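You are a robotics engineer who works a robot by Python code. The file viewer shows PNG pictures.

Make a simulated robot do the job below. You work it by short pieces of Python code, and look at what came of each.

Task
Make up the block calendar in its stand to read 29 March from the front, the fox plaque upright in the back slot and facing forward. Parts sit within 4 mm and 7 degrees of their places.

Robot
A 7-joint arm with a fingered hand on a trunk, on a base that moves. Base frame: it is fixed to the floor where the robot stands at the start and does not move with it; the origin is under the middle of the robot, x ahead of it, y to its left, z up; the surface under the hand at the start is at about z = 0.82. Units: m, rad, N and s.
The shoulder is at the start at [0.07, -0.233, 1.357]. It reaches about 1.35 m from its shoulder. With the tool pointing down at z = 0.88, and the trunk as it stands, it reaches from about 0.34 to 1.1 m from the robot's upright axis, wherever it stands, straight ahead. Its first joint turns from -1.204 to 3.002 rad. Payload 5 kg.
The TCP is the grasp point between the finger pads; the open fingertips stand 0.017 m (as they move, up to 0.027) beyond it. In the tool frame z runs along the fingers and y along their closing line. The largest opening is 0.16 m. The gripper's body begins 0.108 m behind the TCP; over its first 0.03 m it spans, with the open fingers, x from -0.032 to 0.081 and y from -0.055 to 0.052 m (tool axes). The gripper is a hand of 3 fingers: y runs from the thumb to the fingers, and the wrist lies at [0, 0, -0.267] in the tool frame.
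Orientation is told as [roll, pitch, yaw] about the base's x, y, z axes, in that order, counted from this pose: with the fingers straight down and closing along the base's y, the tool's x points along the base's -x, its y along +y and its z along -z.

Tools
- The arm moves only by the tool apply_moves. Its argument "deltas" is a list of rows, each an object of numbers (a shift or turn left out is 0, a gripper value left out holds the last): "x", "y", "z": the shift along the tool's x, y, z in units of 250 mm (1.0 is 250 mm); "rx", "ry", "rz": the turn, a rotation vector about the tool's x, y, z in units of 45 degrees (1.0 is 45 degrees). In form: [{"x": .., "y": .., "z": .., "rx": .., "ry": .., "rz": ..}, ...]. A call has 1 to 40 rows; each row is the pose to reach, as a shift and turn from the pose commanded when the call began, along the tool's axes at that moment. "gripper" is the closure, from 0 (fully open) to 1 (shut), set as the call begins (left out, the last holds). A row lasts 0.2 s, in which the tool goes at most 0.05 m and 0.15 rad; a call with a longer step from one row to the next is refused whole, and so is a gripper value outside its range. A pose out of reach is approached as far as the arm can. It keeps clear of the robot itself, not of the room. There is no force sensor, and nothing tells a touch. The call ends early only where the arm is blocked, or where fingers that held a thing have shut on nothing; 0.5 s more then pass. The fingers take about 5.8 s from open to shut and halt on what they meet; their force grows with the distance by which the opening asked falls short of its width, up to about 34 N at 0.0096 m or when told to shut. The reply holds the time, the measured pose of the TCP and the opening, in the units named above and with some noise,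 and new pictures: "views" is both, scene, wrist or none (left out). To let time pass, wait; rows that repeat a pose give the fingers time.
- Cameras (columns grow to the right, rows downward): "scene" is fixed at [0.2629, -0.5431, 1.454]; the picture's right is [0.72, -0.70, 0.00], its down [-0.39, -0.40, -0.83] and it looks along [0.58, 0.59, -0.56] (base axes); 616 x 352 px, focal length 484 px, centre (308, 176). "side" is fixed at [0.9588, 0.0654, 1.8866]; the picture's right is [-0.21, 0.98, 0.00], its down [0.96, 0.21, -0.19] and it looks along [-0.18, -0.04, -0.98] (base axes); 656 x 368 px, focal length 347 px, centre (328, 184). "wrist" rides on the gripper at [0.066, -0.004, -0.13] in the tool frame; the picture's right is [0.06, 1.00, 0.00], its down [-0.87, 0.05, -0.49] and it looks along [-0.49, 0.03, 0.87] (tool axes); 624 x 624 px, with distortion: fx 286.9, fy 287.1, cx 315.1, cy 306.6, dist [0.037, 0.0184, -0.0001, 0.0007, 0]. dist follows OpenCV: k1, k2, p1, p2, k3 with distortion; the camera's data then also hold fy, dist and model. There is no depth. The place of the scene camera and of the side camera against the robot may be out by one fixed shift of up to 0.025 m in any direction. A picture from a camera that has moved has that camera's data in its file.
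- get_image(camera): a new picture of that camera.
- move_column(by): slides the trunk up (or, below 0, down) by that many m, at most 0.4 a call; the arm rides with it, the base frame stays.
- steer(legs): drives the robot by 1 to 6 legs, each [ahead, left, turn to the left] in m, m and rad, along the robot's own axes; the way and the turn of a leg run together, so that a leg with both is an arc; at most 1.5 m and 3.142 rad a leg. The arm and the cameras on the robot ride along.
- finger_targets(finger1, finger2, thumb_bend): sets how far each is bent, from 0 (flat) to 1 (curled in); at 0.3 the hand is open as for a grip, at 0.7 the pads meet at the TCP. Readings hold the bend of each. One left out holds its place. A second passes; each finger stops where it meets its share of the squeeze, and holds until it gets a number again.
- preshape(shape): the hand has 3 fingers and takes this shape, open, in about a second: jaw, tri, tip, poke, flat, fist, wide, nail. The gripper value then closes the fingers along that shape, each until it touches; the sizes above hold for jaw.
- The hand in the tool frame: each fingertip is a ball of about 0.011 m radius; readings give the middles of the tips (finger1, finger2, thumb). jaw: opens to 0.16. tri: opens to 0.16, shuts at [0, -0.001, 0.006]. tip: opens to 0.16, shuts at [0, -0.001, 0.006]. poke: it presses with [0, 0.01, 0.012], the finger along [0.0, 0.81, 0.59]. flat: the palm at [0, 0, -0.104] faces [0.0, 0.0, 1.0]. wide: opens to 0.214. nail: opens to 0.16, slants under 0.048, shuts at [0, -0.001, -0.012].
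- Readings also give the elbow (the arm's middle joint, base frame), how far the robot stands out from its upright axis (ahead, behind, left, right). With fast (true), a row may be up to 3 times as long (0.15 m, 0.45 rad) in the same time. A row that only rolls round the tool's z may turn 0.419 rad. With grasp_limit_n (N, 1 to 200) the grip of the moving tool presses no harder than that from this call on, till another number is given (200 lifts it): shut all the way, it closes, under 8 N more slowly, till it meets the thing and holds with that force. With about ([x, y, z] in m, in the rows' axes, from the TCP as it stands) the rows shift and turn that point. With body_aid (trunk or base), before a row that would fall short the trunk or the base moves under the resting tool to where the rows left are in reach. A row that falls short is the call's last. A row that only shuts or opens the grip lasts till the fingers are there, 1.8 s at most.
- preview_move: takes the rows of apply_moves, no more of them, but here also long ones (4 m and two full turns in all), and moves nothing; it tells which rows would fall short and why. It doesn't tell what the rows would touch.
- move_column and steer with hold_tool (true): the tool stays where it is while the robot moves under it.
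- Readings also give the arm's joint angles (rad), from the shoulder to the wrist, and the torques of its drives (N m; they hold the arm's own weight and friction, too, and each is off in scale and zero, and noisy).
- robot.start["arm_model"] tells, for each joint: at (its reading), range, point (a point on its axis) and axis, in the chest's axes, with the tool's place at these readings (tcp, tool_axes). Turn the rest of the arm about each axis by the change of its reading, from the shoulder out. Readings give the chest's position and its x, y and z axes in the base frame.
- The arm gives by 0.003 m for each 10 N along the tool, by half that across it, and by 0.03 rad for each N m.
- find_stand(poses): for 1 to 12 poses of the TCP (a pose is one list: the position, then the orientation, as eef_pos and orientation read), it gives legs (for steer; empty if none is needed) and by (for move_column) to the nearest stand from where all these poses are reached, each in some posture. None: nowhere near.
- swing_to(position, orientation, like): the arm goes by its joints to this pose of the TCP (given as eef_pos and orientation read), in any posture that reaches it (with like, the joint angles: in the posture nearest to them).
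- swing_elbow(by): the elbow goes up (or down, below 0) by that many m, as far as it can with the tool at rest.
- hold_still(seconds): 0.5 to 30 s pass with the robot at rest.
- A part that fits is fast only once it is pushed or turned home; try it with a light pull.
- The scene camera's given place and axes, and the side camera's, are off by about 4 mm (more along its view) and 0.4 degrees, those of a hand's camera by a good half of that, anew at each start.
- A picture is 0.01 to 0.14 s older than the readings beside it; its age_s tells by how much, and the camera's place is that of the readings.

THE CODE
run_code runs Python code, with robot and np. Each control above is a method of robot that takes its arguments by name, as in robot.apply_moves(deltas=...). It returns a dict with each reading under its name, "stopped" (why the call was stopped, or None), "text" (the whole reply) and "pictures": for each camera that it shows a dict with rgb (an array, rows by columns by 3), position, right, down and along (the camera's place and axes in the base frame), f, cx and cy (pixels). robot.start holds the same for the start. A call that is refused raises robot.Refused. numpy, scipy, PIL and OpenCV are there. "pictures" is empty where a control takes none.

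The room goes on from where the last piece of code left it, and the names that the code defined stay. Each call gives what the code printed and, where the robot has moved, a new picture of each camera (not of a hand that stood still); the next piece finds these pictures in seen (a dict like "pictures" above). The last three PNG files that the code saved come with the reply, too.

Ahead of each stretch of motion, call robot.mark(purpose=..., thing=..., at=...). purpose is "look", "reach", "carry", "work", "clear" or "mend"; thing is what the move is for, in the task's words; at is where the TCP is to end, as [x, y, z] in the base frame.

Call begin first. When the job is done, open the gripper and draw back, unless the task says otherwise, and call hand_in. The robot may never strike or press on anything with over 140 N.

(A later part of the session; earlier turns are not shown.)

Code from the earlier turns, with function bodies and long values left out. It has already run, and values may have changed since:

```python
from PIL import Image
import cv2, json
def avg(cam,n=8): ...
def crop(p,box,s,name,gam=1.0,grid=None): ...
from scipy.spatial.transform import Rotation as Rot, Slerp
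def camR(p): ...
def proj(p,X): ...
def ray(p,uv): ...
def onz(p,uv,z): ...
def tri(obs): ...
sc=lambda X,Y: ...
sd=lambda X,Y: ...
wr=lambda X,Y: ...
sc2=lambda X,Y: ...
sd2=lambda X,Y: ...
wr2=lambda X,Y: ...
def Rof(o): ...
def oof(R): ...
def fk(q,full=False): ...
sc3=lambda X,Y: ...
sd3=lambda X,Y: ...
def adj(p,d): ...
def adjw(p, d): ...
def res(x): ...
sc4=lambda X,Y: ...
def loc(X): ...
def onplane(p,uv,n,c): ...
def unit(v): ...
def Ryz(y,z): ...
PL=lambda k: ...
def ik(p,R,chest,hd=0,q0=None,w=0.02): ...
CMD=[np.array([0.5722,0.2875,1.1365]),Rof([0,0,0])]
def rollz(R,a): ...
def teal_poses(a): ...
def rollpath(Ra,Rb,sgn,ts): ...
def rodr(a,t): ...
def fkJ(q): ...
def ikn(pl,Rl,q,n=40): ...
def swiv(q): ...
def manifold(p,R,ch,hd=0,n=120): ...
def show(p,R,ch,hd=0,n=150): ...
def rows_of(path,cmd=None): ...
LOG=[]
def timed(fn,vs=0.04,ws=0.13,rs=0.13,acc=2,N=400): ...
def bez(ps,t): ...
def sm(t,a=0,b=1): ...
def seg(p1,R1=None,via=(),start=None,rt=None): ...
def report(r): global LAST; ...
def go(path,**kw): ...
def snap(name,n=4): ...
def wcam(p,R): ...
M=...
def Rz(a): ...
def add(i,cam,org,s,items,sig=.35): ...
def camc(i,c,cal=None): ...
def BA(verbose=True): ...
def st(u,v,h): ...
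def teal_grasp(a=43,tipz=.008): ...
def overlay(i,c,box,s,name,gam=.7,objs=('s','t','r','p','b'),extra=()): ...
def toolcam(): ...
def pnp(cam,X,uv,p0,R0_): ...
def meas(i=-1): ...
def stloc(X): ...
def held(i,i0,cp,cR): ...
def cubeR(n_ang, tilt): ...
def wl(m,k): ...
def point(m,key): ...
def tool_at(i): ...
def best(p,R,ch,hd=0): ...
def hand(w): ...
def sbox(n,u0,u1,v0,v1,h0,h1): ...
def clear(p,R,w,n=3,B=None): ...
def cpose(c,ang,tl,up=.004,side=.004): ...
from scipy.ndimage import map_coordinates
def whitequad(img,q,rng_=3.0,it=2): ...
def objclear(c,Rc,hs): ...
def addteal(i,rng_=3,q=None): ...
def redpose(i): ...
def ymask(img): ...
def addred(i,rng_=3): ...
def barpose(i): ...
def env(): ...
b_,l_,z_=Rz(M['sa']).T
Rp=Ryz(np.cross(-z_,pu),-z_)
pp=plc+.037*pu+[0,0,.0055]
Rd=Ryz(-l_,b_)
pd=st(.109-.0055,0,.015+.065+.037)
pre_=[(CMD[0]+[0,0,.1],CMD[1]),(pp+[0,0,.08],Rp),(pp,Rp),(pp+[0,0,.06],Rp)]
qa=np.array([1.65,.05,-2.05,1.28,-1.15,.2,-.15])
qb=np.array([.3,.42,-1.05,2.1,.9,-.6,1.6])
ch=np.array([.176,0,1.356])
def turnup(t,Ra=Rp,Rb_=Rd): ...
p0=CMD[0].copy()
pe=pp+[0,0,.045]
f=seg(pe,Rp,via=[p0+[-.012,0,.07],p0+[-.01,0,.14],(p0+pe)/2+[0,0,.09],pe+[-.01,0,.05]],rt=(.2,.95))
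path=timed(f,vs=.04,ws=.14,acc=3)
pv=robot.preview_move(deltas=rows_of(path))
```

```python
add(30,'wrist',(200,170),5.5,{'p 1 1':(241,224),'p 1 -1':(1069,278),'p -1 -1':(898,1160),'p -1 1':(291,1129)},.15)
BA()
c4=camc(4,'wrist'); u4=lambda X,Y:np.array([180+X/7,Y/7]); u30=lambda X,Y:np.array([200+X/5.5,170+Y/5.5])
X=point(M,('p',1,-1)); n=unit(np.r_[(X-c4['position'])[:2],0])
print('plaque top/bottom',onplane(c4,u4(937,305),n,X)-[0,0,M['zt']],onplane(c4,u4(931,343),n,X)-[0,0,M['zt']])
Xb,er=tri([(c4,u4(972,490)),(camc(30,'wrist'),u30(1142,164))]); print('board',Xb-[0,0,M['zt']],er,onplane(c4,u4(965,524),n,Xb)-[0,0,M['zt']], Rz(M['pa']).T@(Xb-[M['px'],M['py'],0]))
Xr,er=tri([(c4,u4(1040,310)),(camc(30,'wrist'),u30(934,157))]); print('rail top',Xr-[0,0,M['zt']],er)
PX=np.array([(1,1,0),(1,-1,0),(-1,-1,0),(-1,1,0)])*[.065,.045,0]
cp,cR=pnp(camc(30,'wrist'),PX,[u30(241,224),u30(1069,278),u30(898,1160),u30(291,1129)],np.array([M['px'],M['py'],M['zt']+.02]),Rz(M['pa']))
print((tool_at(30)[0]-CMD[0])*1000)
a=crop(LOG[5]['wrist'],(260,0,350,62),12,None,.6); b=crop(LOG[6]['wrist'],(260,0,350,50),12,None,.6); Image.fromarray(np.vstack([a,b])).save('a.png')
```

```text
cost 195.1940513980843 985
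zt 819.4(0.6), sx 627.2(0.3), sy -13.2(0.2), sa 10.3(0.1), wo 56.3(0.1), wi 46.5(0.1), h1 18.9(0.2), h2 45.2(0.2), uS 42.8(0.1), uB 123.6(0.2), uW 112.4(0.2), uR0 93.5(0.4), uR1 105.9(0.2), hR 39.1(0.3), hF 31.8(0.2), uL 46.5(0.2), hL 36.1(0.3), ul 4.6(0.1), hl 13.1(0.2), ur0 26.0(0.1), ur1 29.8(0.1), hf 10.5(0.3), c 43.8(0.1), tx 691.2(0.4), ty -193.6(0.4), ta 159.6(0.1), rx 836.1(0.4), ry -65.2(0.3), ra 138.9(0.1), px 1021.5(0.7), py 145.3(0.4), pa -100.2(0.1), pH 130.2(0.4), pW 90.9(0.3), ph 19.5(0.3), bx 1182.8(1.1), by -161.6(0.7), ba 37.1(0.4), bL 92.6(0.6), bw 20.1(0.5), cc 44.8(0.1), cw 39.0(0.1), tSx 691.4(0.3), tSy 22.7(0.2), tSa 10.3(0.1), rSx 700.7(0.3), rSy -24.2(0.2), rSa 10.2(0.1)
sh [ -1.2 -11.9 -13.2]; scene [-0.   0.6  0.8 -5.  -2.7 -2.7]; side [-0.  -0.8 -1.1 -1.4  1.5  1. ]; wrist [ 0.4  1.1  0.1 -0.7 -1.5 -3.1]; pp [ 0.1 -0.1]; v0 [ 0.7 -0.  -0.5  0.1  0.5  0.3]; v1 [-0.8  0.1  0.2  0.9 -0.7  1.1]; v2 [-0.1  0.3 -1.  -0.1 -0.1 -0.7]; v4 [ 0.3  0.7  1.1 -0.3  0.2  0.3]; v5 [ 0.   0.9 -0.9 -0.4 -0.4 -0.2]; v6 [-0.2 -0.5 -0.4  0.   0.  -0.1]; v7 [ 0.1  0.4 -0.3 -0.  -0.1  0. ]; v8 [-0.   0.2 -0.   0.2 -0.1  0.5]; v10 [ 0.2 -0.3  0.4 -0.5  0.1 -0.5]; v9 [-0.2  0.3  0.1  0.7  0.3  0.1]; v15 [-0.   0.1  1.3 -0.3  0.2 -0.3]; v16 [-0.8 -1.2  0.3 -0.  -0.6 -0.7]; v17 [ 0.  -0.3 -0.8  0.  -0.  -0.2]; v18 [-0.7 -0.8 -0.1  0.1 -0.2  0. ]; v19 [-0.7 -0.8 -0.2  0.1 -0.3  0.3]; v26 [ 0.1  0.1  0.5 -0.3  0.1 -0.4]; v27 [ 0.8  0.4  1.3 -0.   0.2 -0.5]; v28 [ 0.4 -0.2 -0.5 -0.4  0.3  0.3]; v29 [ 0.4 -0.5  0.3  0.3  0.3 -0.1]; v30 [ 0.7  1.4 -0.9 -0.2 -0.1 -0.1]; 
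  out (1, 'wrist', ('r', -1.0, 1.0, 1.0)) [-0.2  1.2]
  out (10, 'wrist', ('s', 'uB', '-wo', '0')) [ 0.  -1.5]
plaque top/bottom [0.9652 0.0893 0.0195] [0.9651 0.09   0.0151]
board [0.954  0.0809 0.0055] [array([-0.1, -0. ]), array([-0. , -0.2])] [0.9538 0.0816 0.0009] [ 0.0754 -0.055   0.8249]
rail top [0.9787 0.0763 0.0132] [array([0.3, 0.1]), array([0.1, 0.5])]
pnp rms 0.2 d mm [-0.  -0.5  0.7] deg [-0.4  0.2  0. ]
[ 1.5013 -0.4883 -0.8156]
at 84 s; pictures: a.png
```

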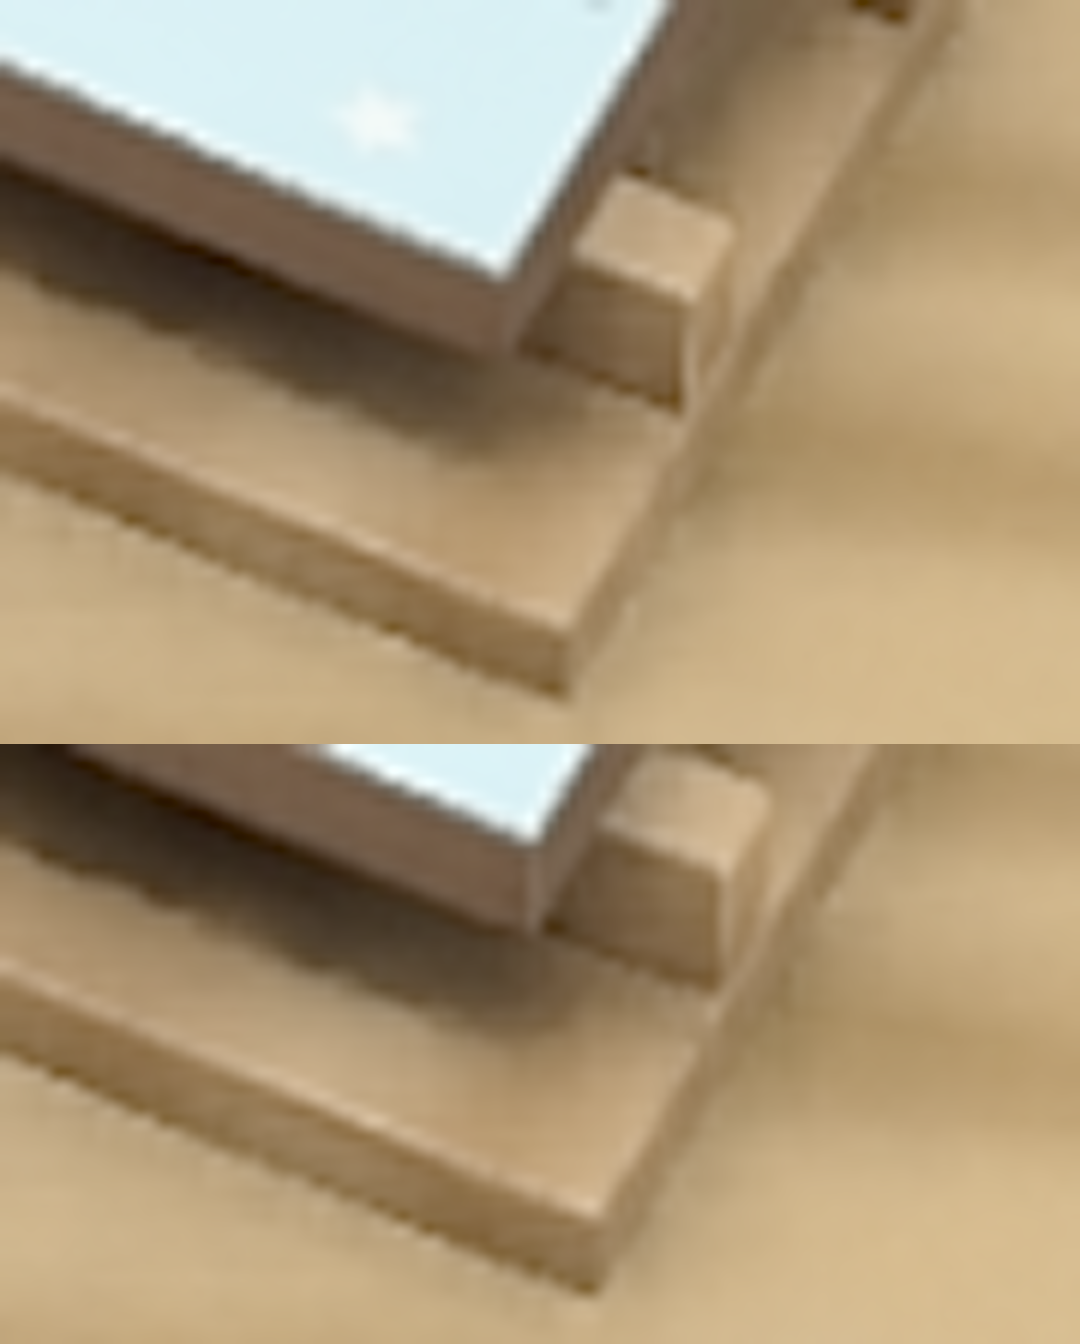

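```python
b_,l_,z_=Rz(M['sa']).T; ENV=env()
pt,Rt=tool_at(30); CMD[0]=pt; CMD[1]=Rt
pu=Rz(M['pa'])[:,0]; plt_=np.array([M['px'],M['py'],M['zt']+.0198])
Rp=Ryz(np.cross(-z_,pu),-z_); pp=plt_+.034*pu+[0,0,.0037]
r=go(timed(seg(pp,Rp,via=[pp+[0,0,.025]],rt=(0,.6)),vs=.016),gripper=0.345); e=snap('plaque at')
def edgequad(img,q,rng_=3.0,it=2,spans=None):
    a_=np.asarray(img,float); g=a_[...,1]*.6+a_[...,2]*.4; q=np.array(q,float)
    for _ in range(it):
        pts_=[]
        for i in range(4):
            a,b=q[i],q[(i+1)%4]; d=unit(b-a); n=np.array([-d[1],d[0]]); P=[]
            for t in np.linspace(*(spans[i] if spans else (.06,.94)),30):
                s=np.arange(-rng_,rng_+.01,.1); X=a+(b-a)*t+s[:,None]*n
                v=np.gradient(map_coordinates(g,[X[:,1]-.5,X[:,0]-.5],order=3)); w=np.clip(v-v.max()*.5,0,None); P.append((X*w[:,None]).sum(0)/w.sum())
            pts_.append(np.array(P))
        L=[]
        for P in pts_:
            vx,vy,x0,y0=cv2.fitLine(P.astype(np.float32),cv2.DIST_L1,0,.01,.01).ravel(); L.append(np.cross([x0,y0,1],[x0+vx,y0+vy,1]))
        q=np.array([np.cross(L[i-1],L[i]) for i in range(4)]); q=q[:,:2]/q[:,2:]; rng_=2
    return q
q30=edgequad(LOG[30]['wrist']['rgb'],[u30(241,224),u30(1069,278),u30(898,1160),u30(291,1129)]); print((q30-[200,170])*5.5)
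gRn=Rp.T@Rz(M['pa']); gpn=Rp.T@(plt_-pp)
q31=edgequad(e['wrist']['rgb'],proj(toolcam(),gpn+PX@gRn.T),6)
for W_,H_ in ((.09,.13),(.0905,.13),(.091,.1303)):
    PXv=np.sign(PX)*[H_/2,W_/2,0]; print(W_,H_,pnp(toolcam(),PXv,q31,gpn,gRn)[0])
overlay(-1,'wrist',(175,195,465,440),4.5,'a.png',.8,objs='p')
overlay(-1,'scene',(285,100,385,175),13,'b.png',.7,objs='p',extra=meas()[0]+np.array(LAST['fingertips'])@meas()[1].T)
```

```text
t 85.3 stopped None | pos [1.0137, 0.1133, 0.8431] err mm [-1.7  1.4  0.2] rot err [ 0.     0.001 -0.001] w 0.1071
   tips [[0.0146, 0.0636, 0.0059], [-0.0151, 0.064, 0.0062], [0.0004, -0.0651, 0.0051]] bend [0.43, 0.43, 0.43] 
   q [1.702, 0.007, -2.18, 1.299, -1.011, 0.278, -0.059] tau [54.46, -0.28, 17.56, -4.11, -0.08, 0.27, -0.36] 
   chest [0.1791, -0.0021, 1.3579] base [0.1728, 0.0014, 0.003]
31 plaque at cam in read tool [ 0.0677 -0.0044 -0.1276] in cmd tool [ 0.0666 -0.0025 -0.1278]
[[ 242.9537  224.2723]
 [1066.6863  278.2716]
 [ 895.8806 1157.9376]
 [ 292.0756 1129.011 ]]
pnp rms 0.14 d mm [ 0.6 -1.3  0.2] deg [0.2 0.4 0.1]
0.09 0.13 [-0.0334 -0.0013  0.0039]
pnp rms 0.03 d mm [ 0.4 -1.2  0.8] deg [0.2 0.1 0.1]
0.0905 0.13 [-0.0336 -0.0012  0.0045]
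pnp rms 0.09 d mm [ 0.1 -1.2  1.4] deg [ 0.2 -0.   0.1]
0.091 0.1303 [-0.0339 -0.0012  0.0051]
at 85 s; pictures: scene, wrist, side, a.png, b.png
```

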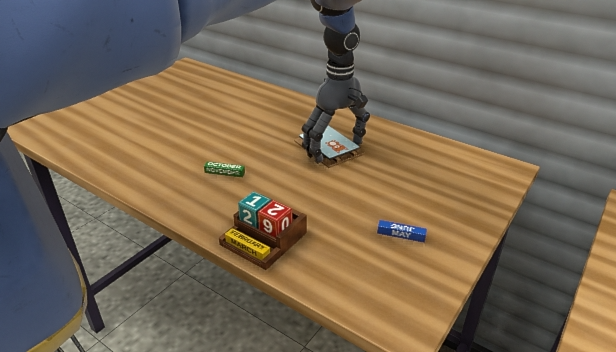

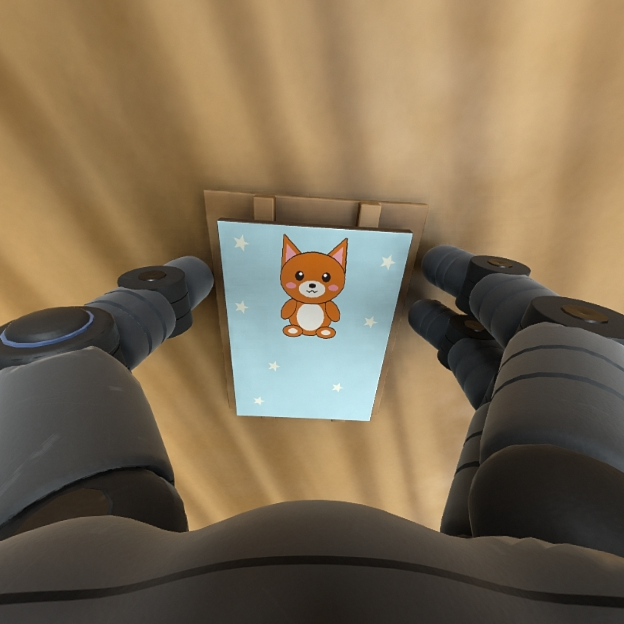

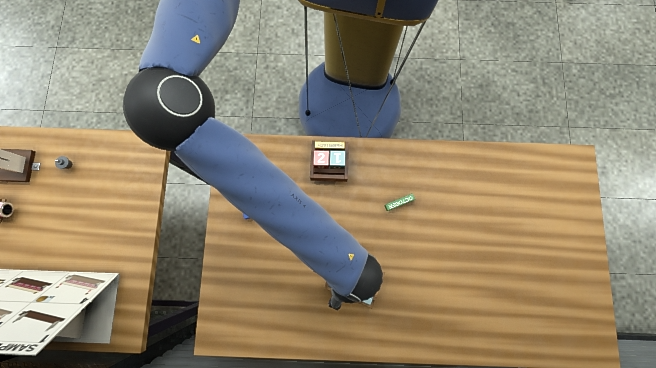

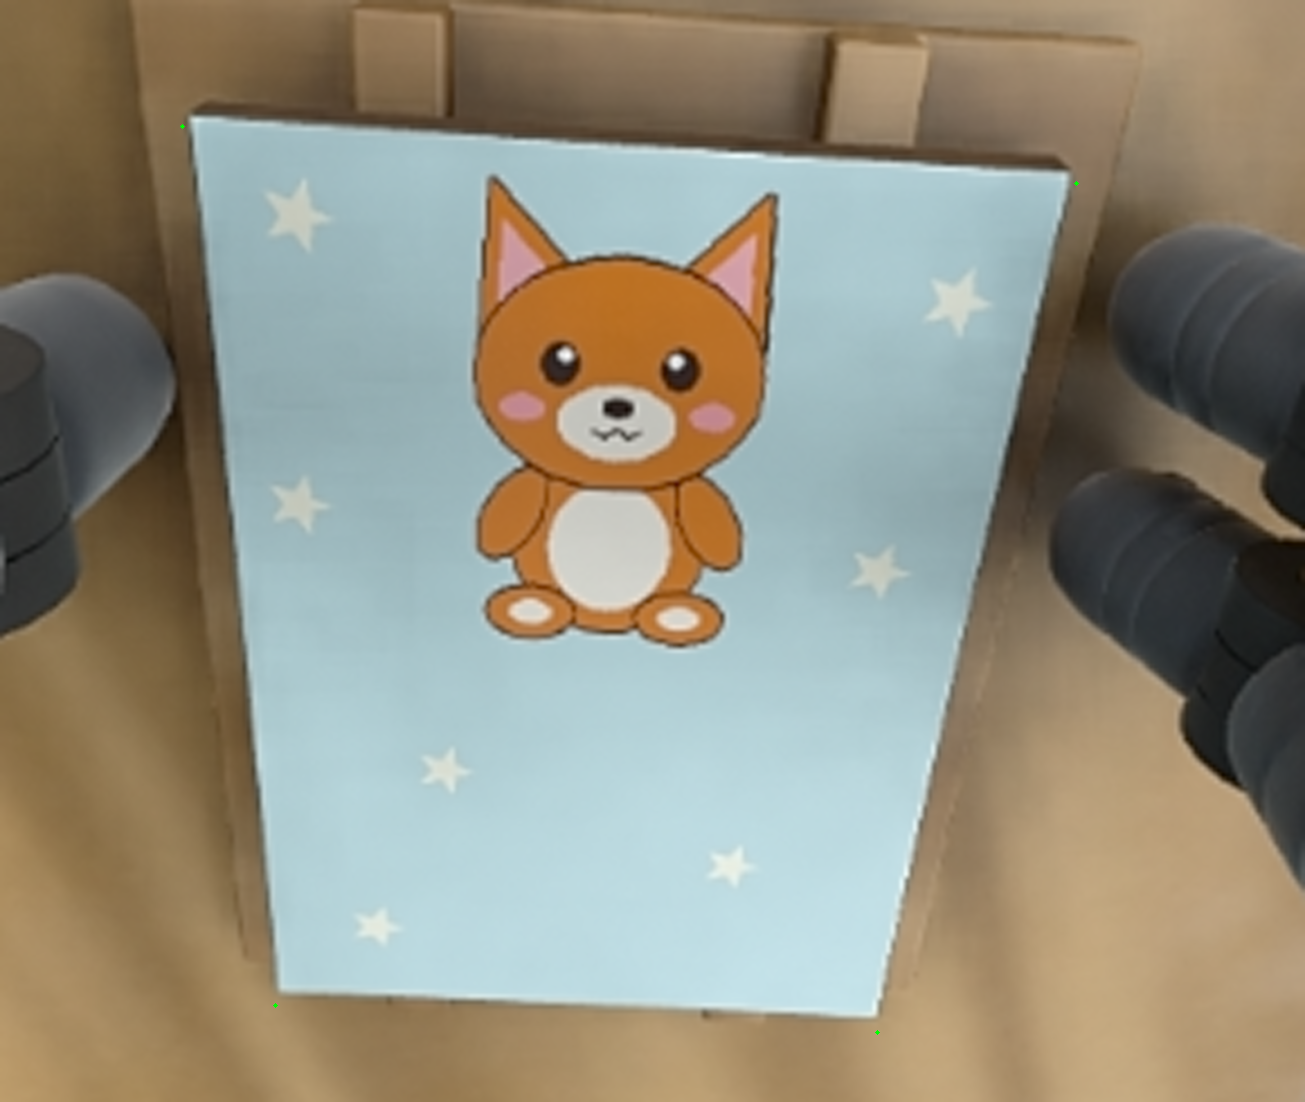

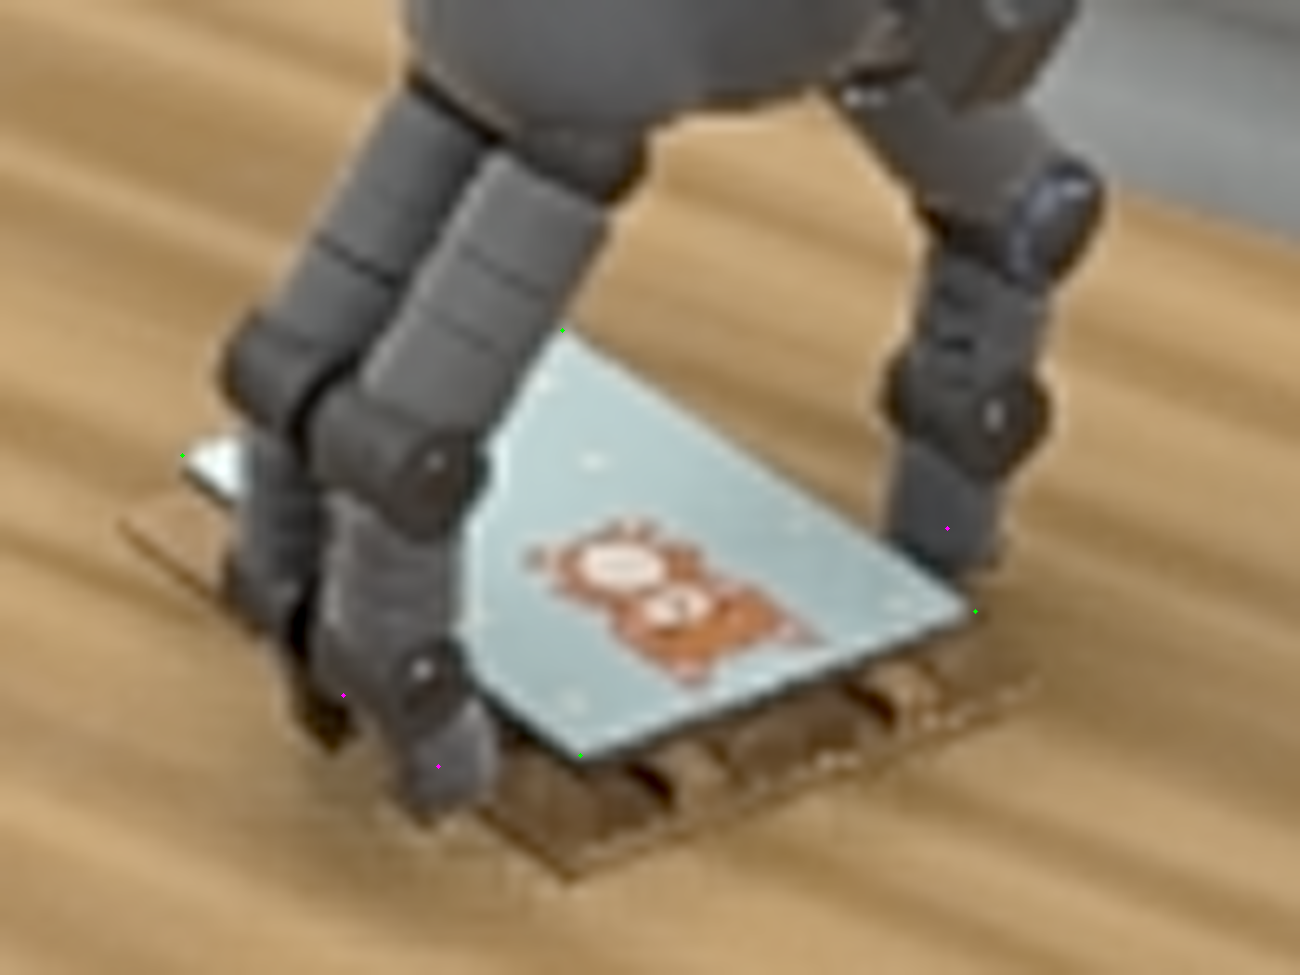

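```python
p1=CMD[0]+CMD[1]@[0,-.0005,.0012]
r=go([(p1,CMD[1])]*8,gripper=0.465,grasp_limit_n=14); e=snap('plaque grasp')
PXv=np.sign(PX)*[.065,.04525,0]
q32=edgequad(e['wrist']['rgb'],q31,6); gp,gR=pnp(toolcam(),PXv,q32,gpn,gRn); print(gp)
overlay(-1,'wrist',(175,195,465,440),4.5,'a.png',.8,objs='p')
PH=np.array([.065,.04525,.0025]); gc=gp-gR[:,2]*.0025
Rpl=np.array([z_,l_,-b_]).T; Rd=Rpl@gR.T; pd=st(.1091,0,.015+.065)-Rd@gc
a=CMD[0]+[0,0,.02]; c=pd+[0,0,.043]+.006*b_
f=lambda t:(bez([a,a+[0,0,.13],a+[-.04,-.02,.2],c+.14*b_+[0,0,.06],c+.03*b_+[0,0,.05],c],t),turnup(sm(t,.03,.9),CMD[1],Rd))
path=timed(f,vs=.025,ws=.13,acc=3); print(len(path))
q=np.array(LAST['joint angles']); ch=np.array([.172,-.002,1.354])
for p,R in path[::2]:
    q,er=ik(p,R,ch,0,q); P=fkJ(q)[2]+ch
    print(p.round(3),objclear(p+R@gc,R@gR,PH),clear(p,R,.088,1),q.round(2),'elbow',P[3].round(2),'wrist',P[4].round(2))
print(robot.preview_move(deltas=rows_of(path+[(pd,Rd)]))['text'])
```

```text
t 87.3 stopped None | pos [1.0144, 0.1119, 0.842] err mm [-1.5  0.1  0.3] rot err [ 0.001  0.003 -0.001] w 0.0871
   tips [[0.0152, 0.0528, 0.0057], [-0.0147, 0.053, 0.0063], [0.0004, -0.0564, 0.0047]] bend [0.49, 0.49, 0.48] 
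   q [1.702, 0.009, -2.18, 1.297, -1.011, 0.281, -0.061] tau [53.06, 0.46, 16.82, -4.21, -0.19, -0.07, -0.28] 
   chest [0.1788, -0.002, 1.3579] base [0.1728, 0.0014, 0.003]
32 plaque grasp cam in read tool [ 0.0669 -0.0037 -0.13  ] in cmd tool [ 0.0671 -0.0025 -0.1303]
pnp rms 0.07 d mm [-0.2 -1.4 -0.1] deg [0.  0.2 0.1]
[-0.0342 -0.0014  0.0036]
39
[1.016 0.112 0.868] (39.6, 'table') [(31.2, 'table', 'f10')] [ 1.67  0.03 -2.07  1.25 -1.13  0.24 -0.14] elbow [ 0.8  -0.22  1.39] wrist [0.99 0.12 1.23]
[1.014 0.111 0.898] (70.2, 'table') [(61.7, 'table', 'f10')] [ 1.71  0.04 -2.07  1.29 -1.12  0.28 -0.12] elbow [ 0.8  -0.23  1.42] wrist [0.99 0.12 1.26]
[1.006 0.107 0.946] (112.0, 'table') [(107.9, 'table', 'th0')] [ 1.75  0.16 -2.    1.4  -1.06  0.3  -0.05] elbow [ 0.79 -0.29  1.44] wrist [0.98 0.06 1.3 ]
[0.993 0.1   0.977] (132.3, 'table') [(133.0, 'table', 'th0')] [ 1.69  0.33 -1.86  1.51 -0.98  0.29  0.04] elbow [ 0.78 -0.38  1.41] wrist [ 0.98 -0.02  1.31]
[0.981 0.094 0.994] (139.8, 'table') [(143.1, 'table', 'th0')] [ 1.58  0.47 -1.71  1.6  -0.91  0.28  0.13] elbow [ 0.75 -0.46  1.36] wrist [ 0.97 -0.09  1.3 ]
[0.969 0.088 1.006] (142.9, 'table') [(146.5, 'table', 'th0')] [ 1.44  0.58 -1.56  1.67 -0.84  0.27  0.24] elbow [ 0.72 -0.51  1.29] wrist [ 0.95 -0.15  1.27]
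[0.956 0.082 1.014] (144.6, 'table') [(146.6, 'table', 'th0')] [ 1.28  0.66 -1.41  1.73 -0.76  0.25  0.36] elbow [ 0.68 -0.55  1.23] wrist [ 0.93 -0.2   1.23]
[0.944 0.076 1.02 ] (146.7, 'table') [(145.1, 'table', 'th0')] [ 1.1   0.72 -1.24  1.79 -0.68  0.23  0.49] elbow [ 0.64 -0.58  1.17] wrist [ 0.9  -0.24  1.19]
[0.932 0.07  1.024] (149.9, 'table') [(143.4, 'table', 'th0')] [ 0.91  0.74 -1.08  1.86 -0.6   0.18  0.62] elbow [ 0.59 -0.59  1.1 ] wrist [ 0.86 -0.26  1.14]
[0.919 0.065 1.027] (154.9, 'table') [(134.2, 'table', 'th2')] [ 0.71  0.73 -0.91  1.92 -0.53  0.13  0.74] elbow [ 0.54 -0.59  1.04] wrist [ 0.82 -0.27  1.1 ]
[0.906 0.059 1.029] (161.6, 'table') [(124.8, 'red', 'cam')] [ 0.51  0.69 -0.75  1.98 -0.47  0.06  0.85] elbow [ 0.48 -0.57  0.98] wrist [ 0.77 -0.28  1.06]
[0.893 0.053 1.03 ] (148.3, 'table') [(114.5, 'red', 'palm')] [ 0.33  0.62 -0.62  2.04 -0.41 -0.02  0.95] elbow [ 0.42 -0.55  0.92] wrist [ 0.73 -0.27  1.03]
[0.878 0.048 1.03 ] (131.2, 'table') [(88.4, 'red', 'palm')] [ 0.24  0.61 -0.63  2.11 -0.23 -0.1   1.08] elbow [ 0.38 -0.54  0.9 ] wrist [ 0.67 -0.25  1.  ]
[0.863 0.042 1.029] (116.5, 'table') [(70.4, 'red', 'palm')] [ 0.2   0.63 -0.74  2.16  0.02 -0.18  1.2 ] elbow [ 0.36 -0.55  0.9 ] wrist [ 0.63 -0.22  0.98]
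[0.847 0.036 1.028] (105.0, 'table') [(64.4, 'red', 'palm')] [ 0.22  0.65 -0.9   2.21  0.32 -0.28  1.29] elbow [ 0.36 -0.55  0.91] wrist [ 0.58 -0.19  0.96]
[0.829 0.03  1.025] (97.2, 'table') [(56.5, 'red', 'stub')] [ 0.16  0.59 -0.96  2.26  0.53 -0.36  1.33] elbow [ 0.34 -0.52  0.88] wrist [ 0.53 -0.15  0.95]
[0.809 0.023 1.02 ] (85.1, 'back') [(51.3, 'red', 'stub')] [ 0.04  0.47 -0.92  2.3   0.65 -0.41  1.31] elbow [ 0.28 -0.46  0.84] wrist [ 0.48 -0.11  0.96]
[0.782 0.016 1.011] (57.8, 'back') [(49.7, 'red', 'stub')] [-0.09  0.33 -0.89  2.34  0.76 -0.41  1.28] elbow [ 0.21 -0.39  0.81] wrist [ 0.44 -0.06  0.97]
[0.747 0.007 0.99 ] (26.7, 'back') [(55.2, 'red', 'stub')] [-0.19  0.29 -0.89  2.36  0.8  -0.35  1.28] elbow [ 0.16 -0.37  0.81] wrist [ 0.4  -0.05  0.96]
[0.735 0.005 0.977] (12.8, 'back') [(53.4, 'red', 'f22')] [-0.22  0.31 -0.9   2.35  0.8  -0.31  1.3 ] elbow [ 0.14 -0.38  0.82] wrist [ 0.38 -0.05  0.95]
every row is in reach
fingertips at the last pose, as now bent (base frame): [[0.742, -0.047, 0.949], [0.742, -0.047, 0.919], [0.722, 0.061, 0.934]]
at 87 s; pictures: scene, wrist, side, a.png
```

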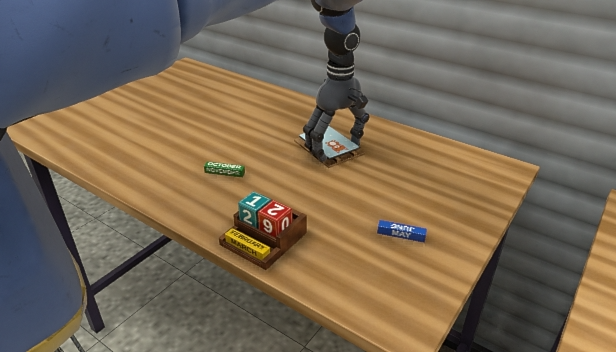

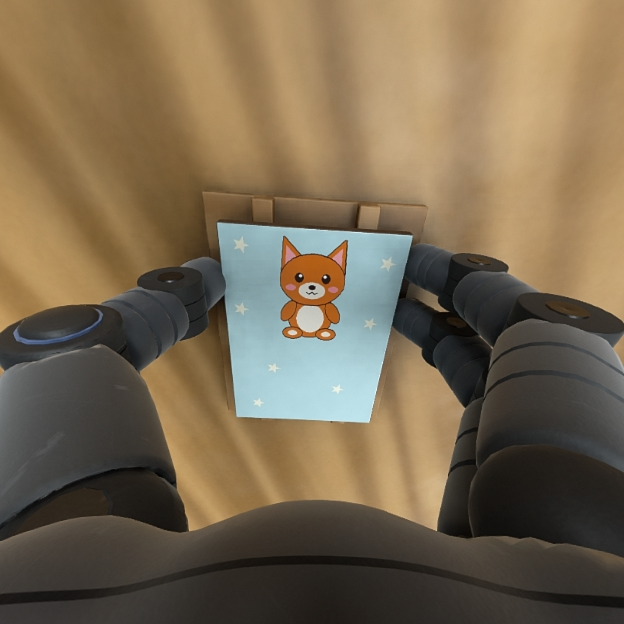

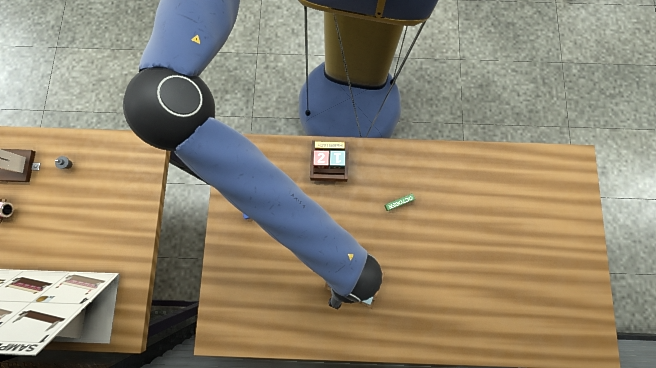

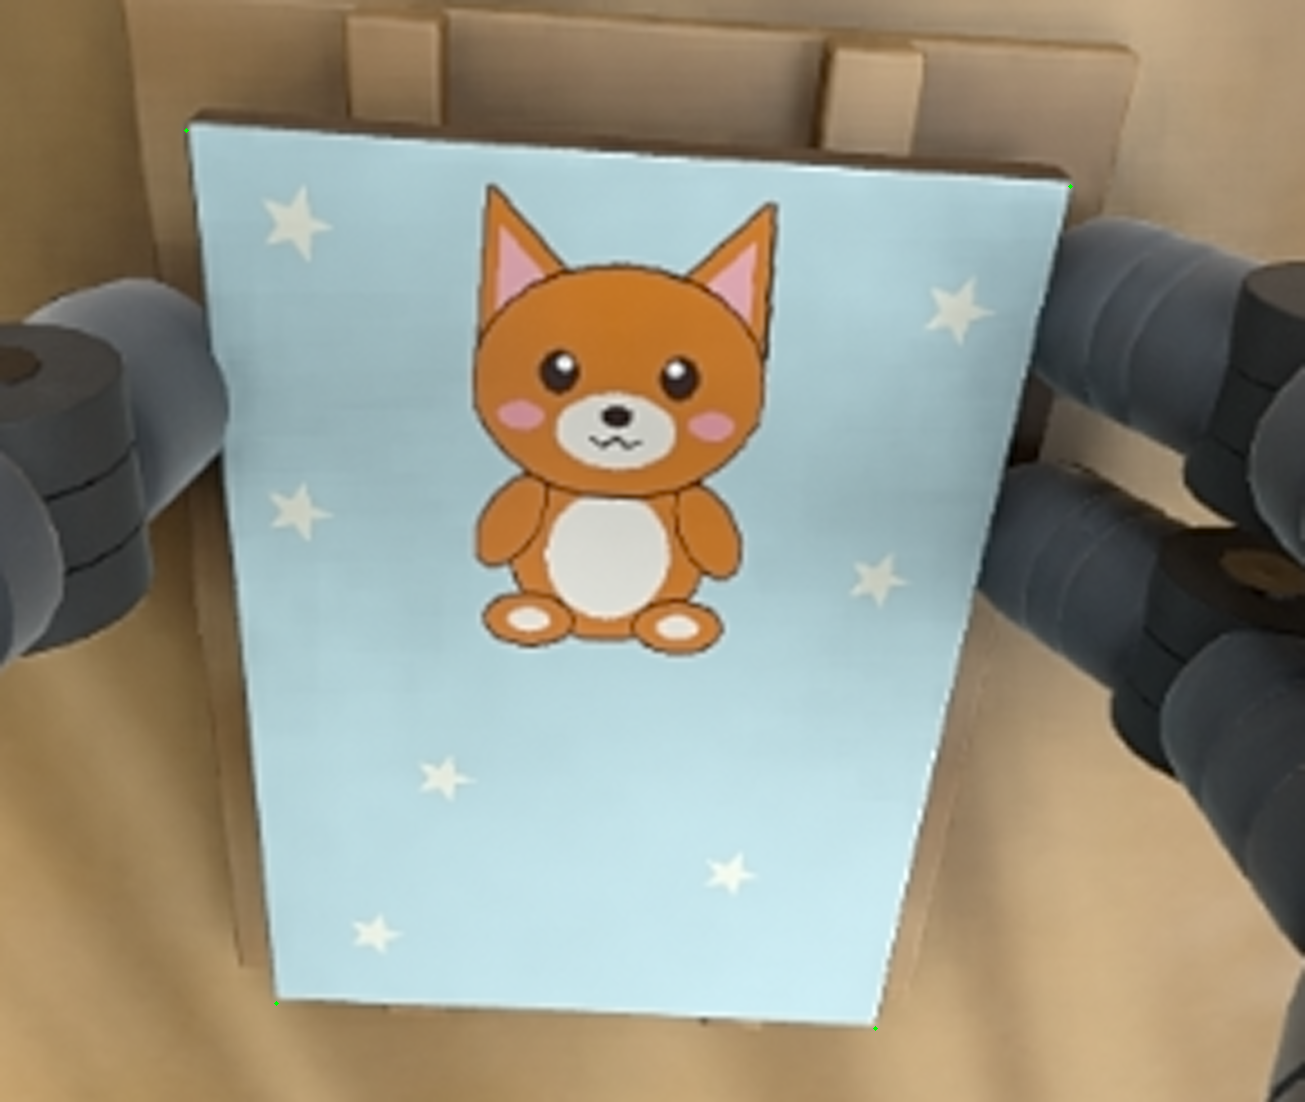

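```python
robot.mark(purpose='carry',thing='fox plaque',at=[float(v) for v in pd])
p0=CMD[0].copy()
r=go([(p0+[0,0,d],CMD[1]) for d in (.003,.010,.020)]); e=snap('plaque lifted',2)
q33=edgequad(e['wrist']['rgb'],q32,6); print((q33-q32).round(1)); gp2,gR2=pnp(toolcam(),PXv,q33,gp,gR)
if np.abs(q33-q32).max()<3.5 and r['grip_width']>.085:
    r=go(path); e=snap('plaque hover')
overlay(-1,'wrist',(175,195,465,520),4,'a.png',.7,objs='s')
overlay(-1,'scene',(200,110,350,280),7,'b.png',.7,objs='s')
```

```text
t 88.3 stopped None | pos [1.0133, 0.1108, 0.8632] err mm [-2.6 -1.   1.5] rot err [ 0.    -0.    -0.001] w 0.087
   tips [[0.0152, 0.0528, 0.0057], [-0.0147, 0.053, 0.0063], [0.0004, -0.0564, 0.0047]] bend [0.49, 0.49, 0.48] 
   q [1.724, 0.016, -2.168, 1.316, -1.026, 0.286, -0.056] tau [54.17, 0.37, 17.93, -4.79, -0.25, 0.28, -0.34] 
   chest [0.1788, -0.002, 1.3579] base [0.1729, 0.0014, 0.003]
33 plaque lifted cam in read tool [ 0.0647 -0.0046 -0.1296] in cmd tool [ 0.0661 -0.0022 -0.1311]
[[-0.3  0.4]
 [ 0.2  0.6]
 [-0.7 -2.8]
 [ 0.7 -2.8]]
pnp rms 0.07 d mm [-0.1 -0.   0.9] deg [0.  1.2 0. ]
t 96.4 stopped None | pos [0.7321, 0.0062, 0.9754] err mm [-2.7  1.1 -1.2] rot err [0.004 0.001 0.003] w 0.087
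   tips [[0.0152, 0.0528, 0.0057], [-0.0147, 0.053, 0.0063], [0.0004, -0.0564, 0.0047]] bend [0.49, 0.49, 0.48] 
   q [0.058, 0.459, -1.253, 2.347, 1.175, -0.326, 1.326] tau [10.75, 3.19, 6.27, 17.42, -1.08, 2.16, -0.32] 
   chest [0.1743, -0.0042, 1.3566] base [0.1729, 0.0014, 0.003]
34 plaque hover cam in read tool [ 0.0659 -0.0037 -0.1289] in cmd tool [ 0.0646 -0.0046 -0.1314]
at 96 s; pictures: scene, wrist, side, a.png, b.png
```

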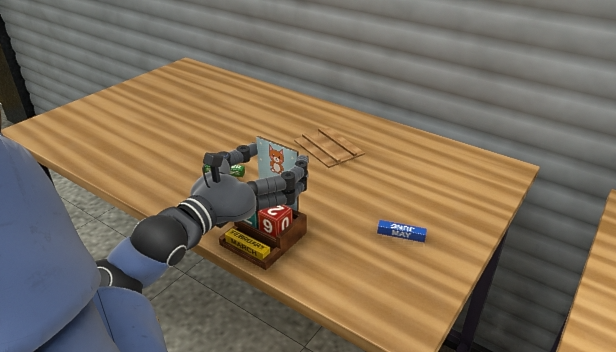

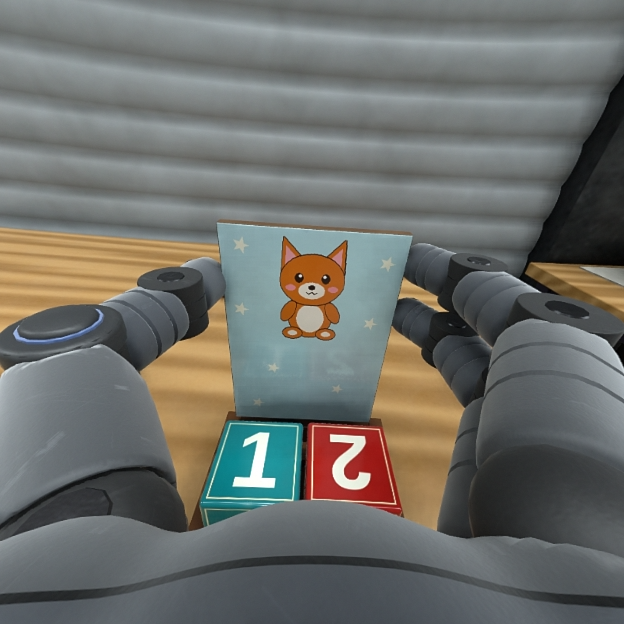

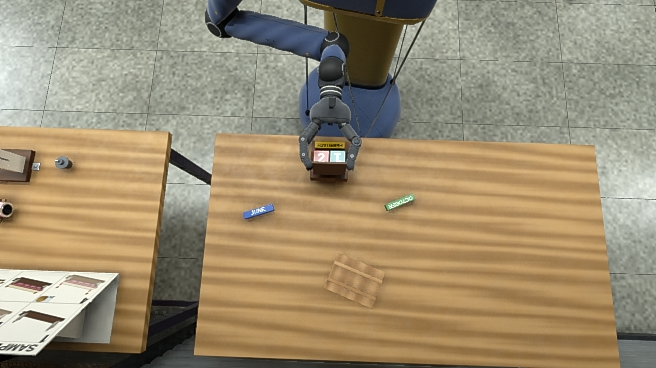

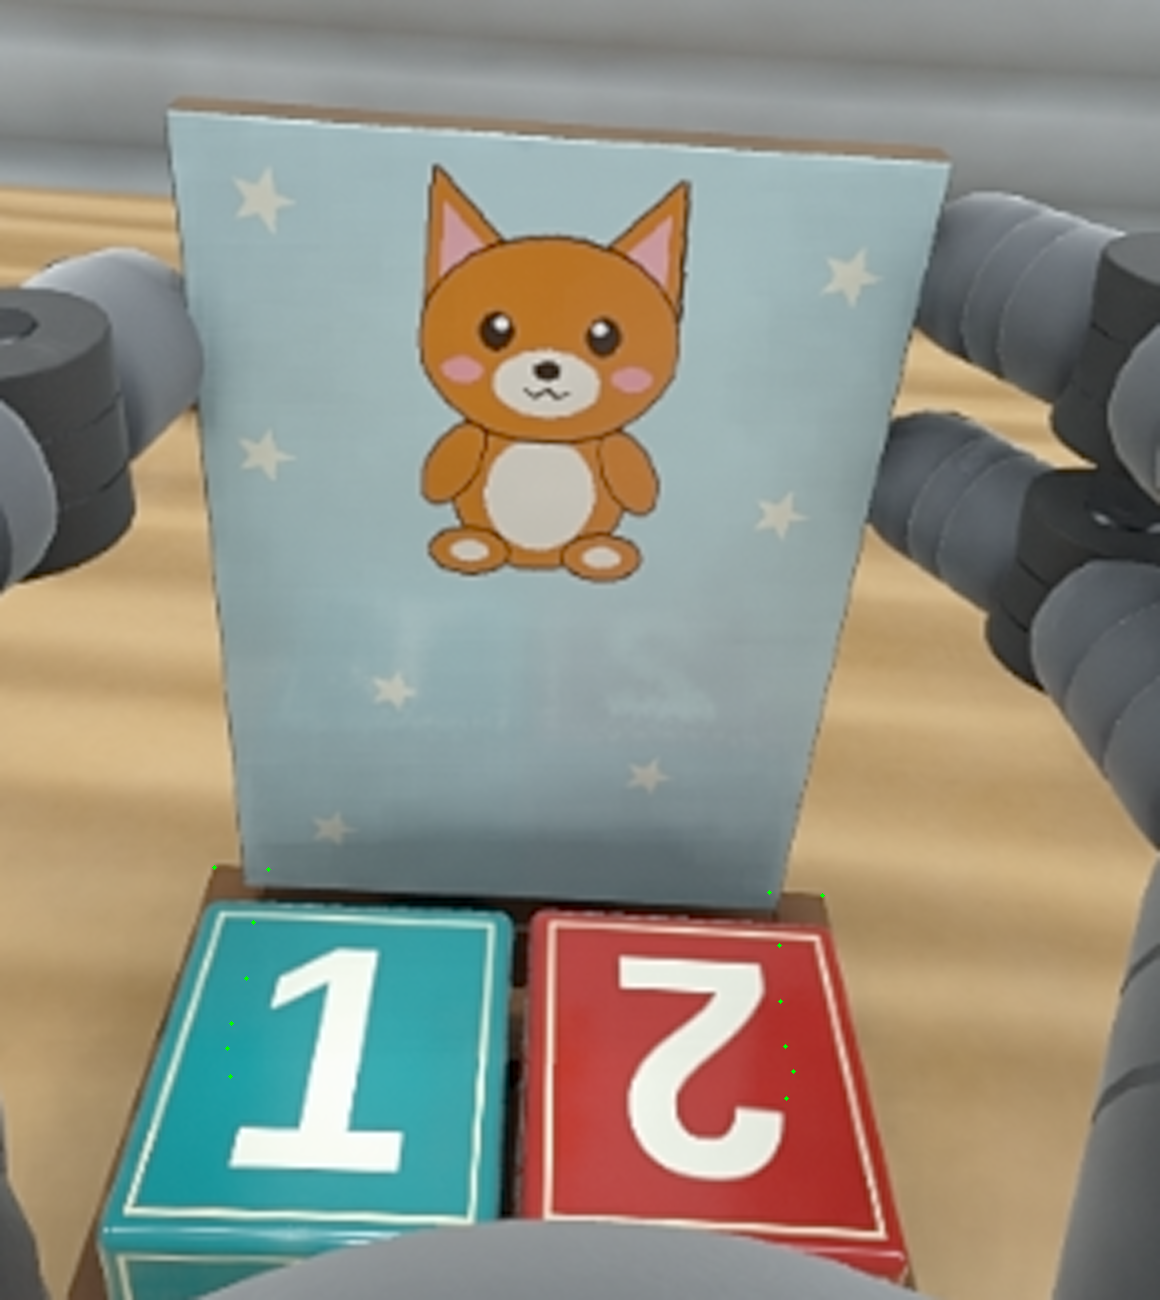

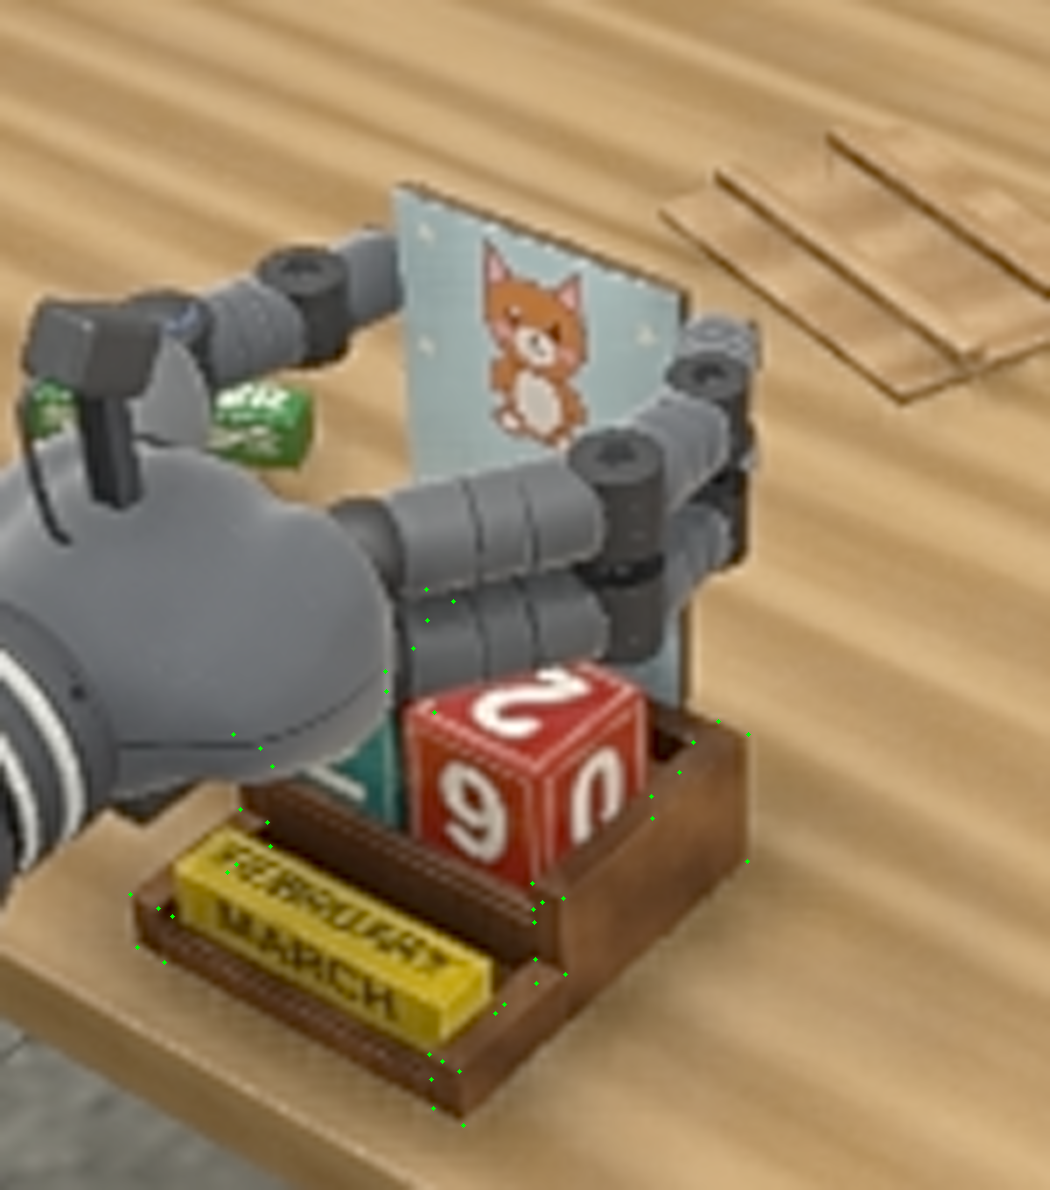

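```python
addred(34,3); addteal(34,3)
add(34,'wrist',(175,195),4,{'s uB wo h2':(215,865),'s uB -wo h2':(823,894)},.5)
BA(False); b_,l_,z_=Rz(M['sa']).T; Rpl=np.array([z_,l_,-b_]).T
q34=edgequad(LOG[34]['wrist']['rgb'],q33,2); print((q34-q33).round(2))
P8=np.array([[a,b,c] for a in(-1,1) for b in(-1,1) for c in(0,-1)])
for s_ in (90/90.5,1.0):
    cp,cR=pnp(camc(34,'wrist'),PXv*s_,q34,st(.1066,0,.08),Rpl); X=cp+(P8*[.065*s_,.04525*s_,.005])@cR.T; print(np.array([stloc(x_) for x_ in X])*1000)
overlay(-1,'scene',(250,128,315,225),12,'a.png',.6,objs='s',extra=X)
overlay(-1,'side',(298,140,362,188),19,'b.png',.5,objs='s',extra=X)
overlay(-1,'wrist',(205,208,425,248),6,'c.png',.7,objs='',extra=X)
```

```text
red shift [[-0.5, -0.7], [-0.3, -0.5], [-0.6, -0.8], [-0.3, -0.9]]
teal shift [[-0.1, -0.8], [-0.2, -0.6], [-0.5, -1.1], [-0.3, -1.2]]
[[ 0.57 -0.44]
 [-0.56 -0.18]
 [-0.32  2.15]
 [-0.05  2.42]]
pnp rms 0.37 d mm [ 3.6  1.7 41.4] deg [0.2 0.1 0.3]
[[110.612  -43.7277  56.5786]
 [115.6119 -43.7021  56.5763]
 [110.151   46.2703  56.9544]
 [115.151   46.296   56.9521]
 [110.6751 -44.2672 185.8593]
 [115.675  -44.2416 185.8569]
 [110.2141  45.7308 186.2351]
 [115.2141  45.7565 186.2327]]
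pnp rms 0.37 d mm [ 4.3  1.8 40.9] deg [0.2 0.1 0.3]
[[111.3531 -43.9854  55.6642]
 [116.3531 -43.9598  55.6619]
 [110.8896  46.5126  56.0421]
 [115.8896  46.5382  56.0398]
 [111.4166 -44.5279 185.6631]
 [116.4165 -44.5023 185.6608]
 [110.9531  45.9701 186.041 ]
 [115.953   45.9957 186.0387]]
at 96 s; pictures: a.png, b.png, c.png
```

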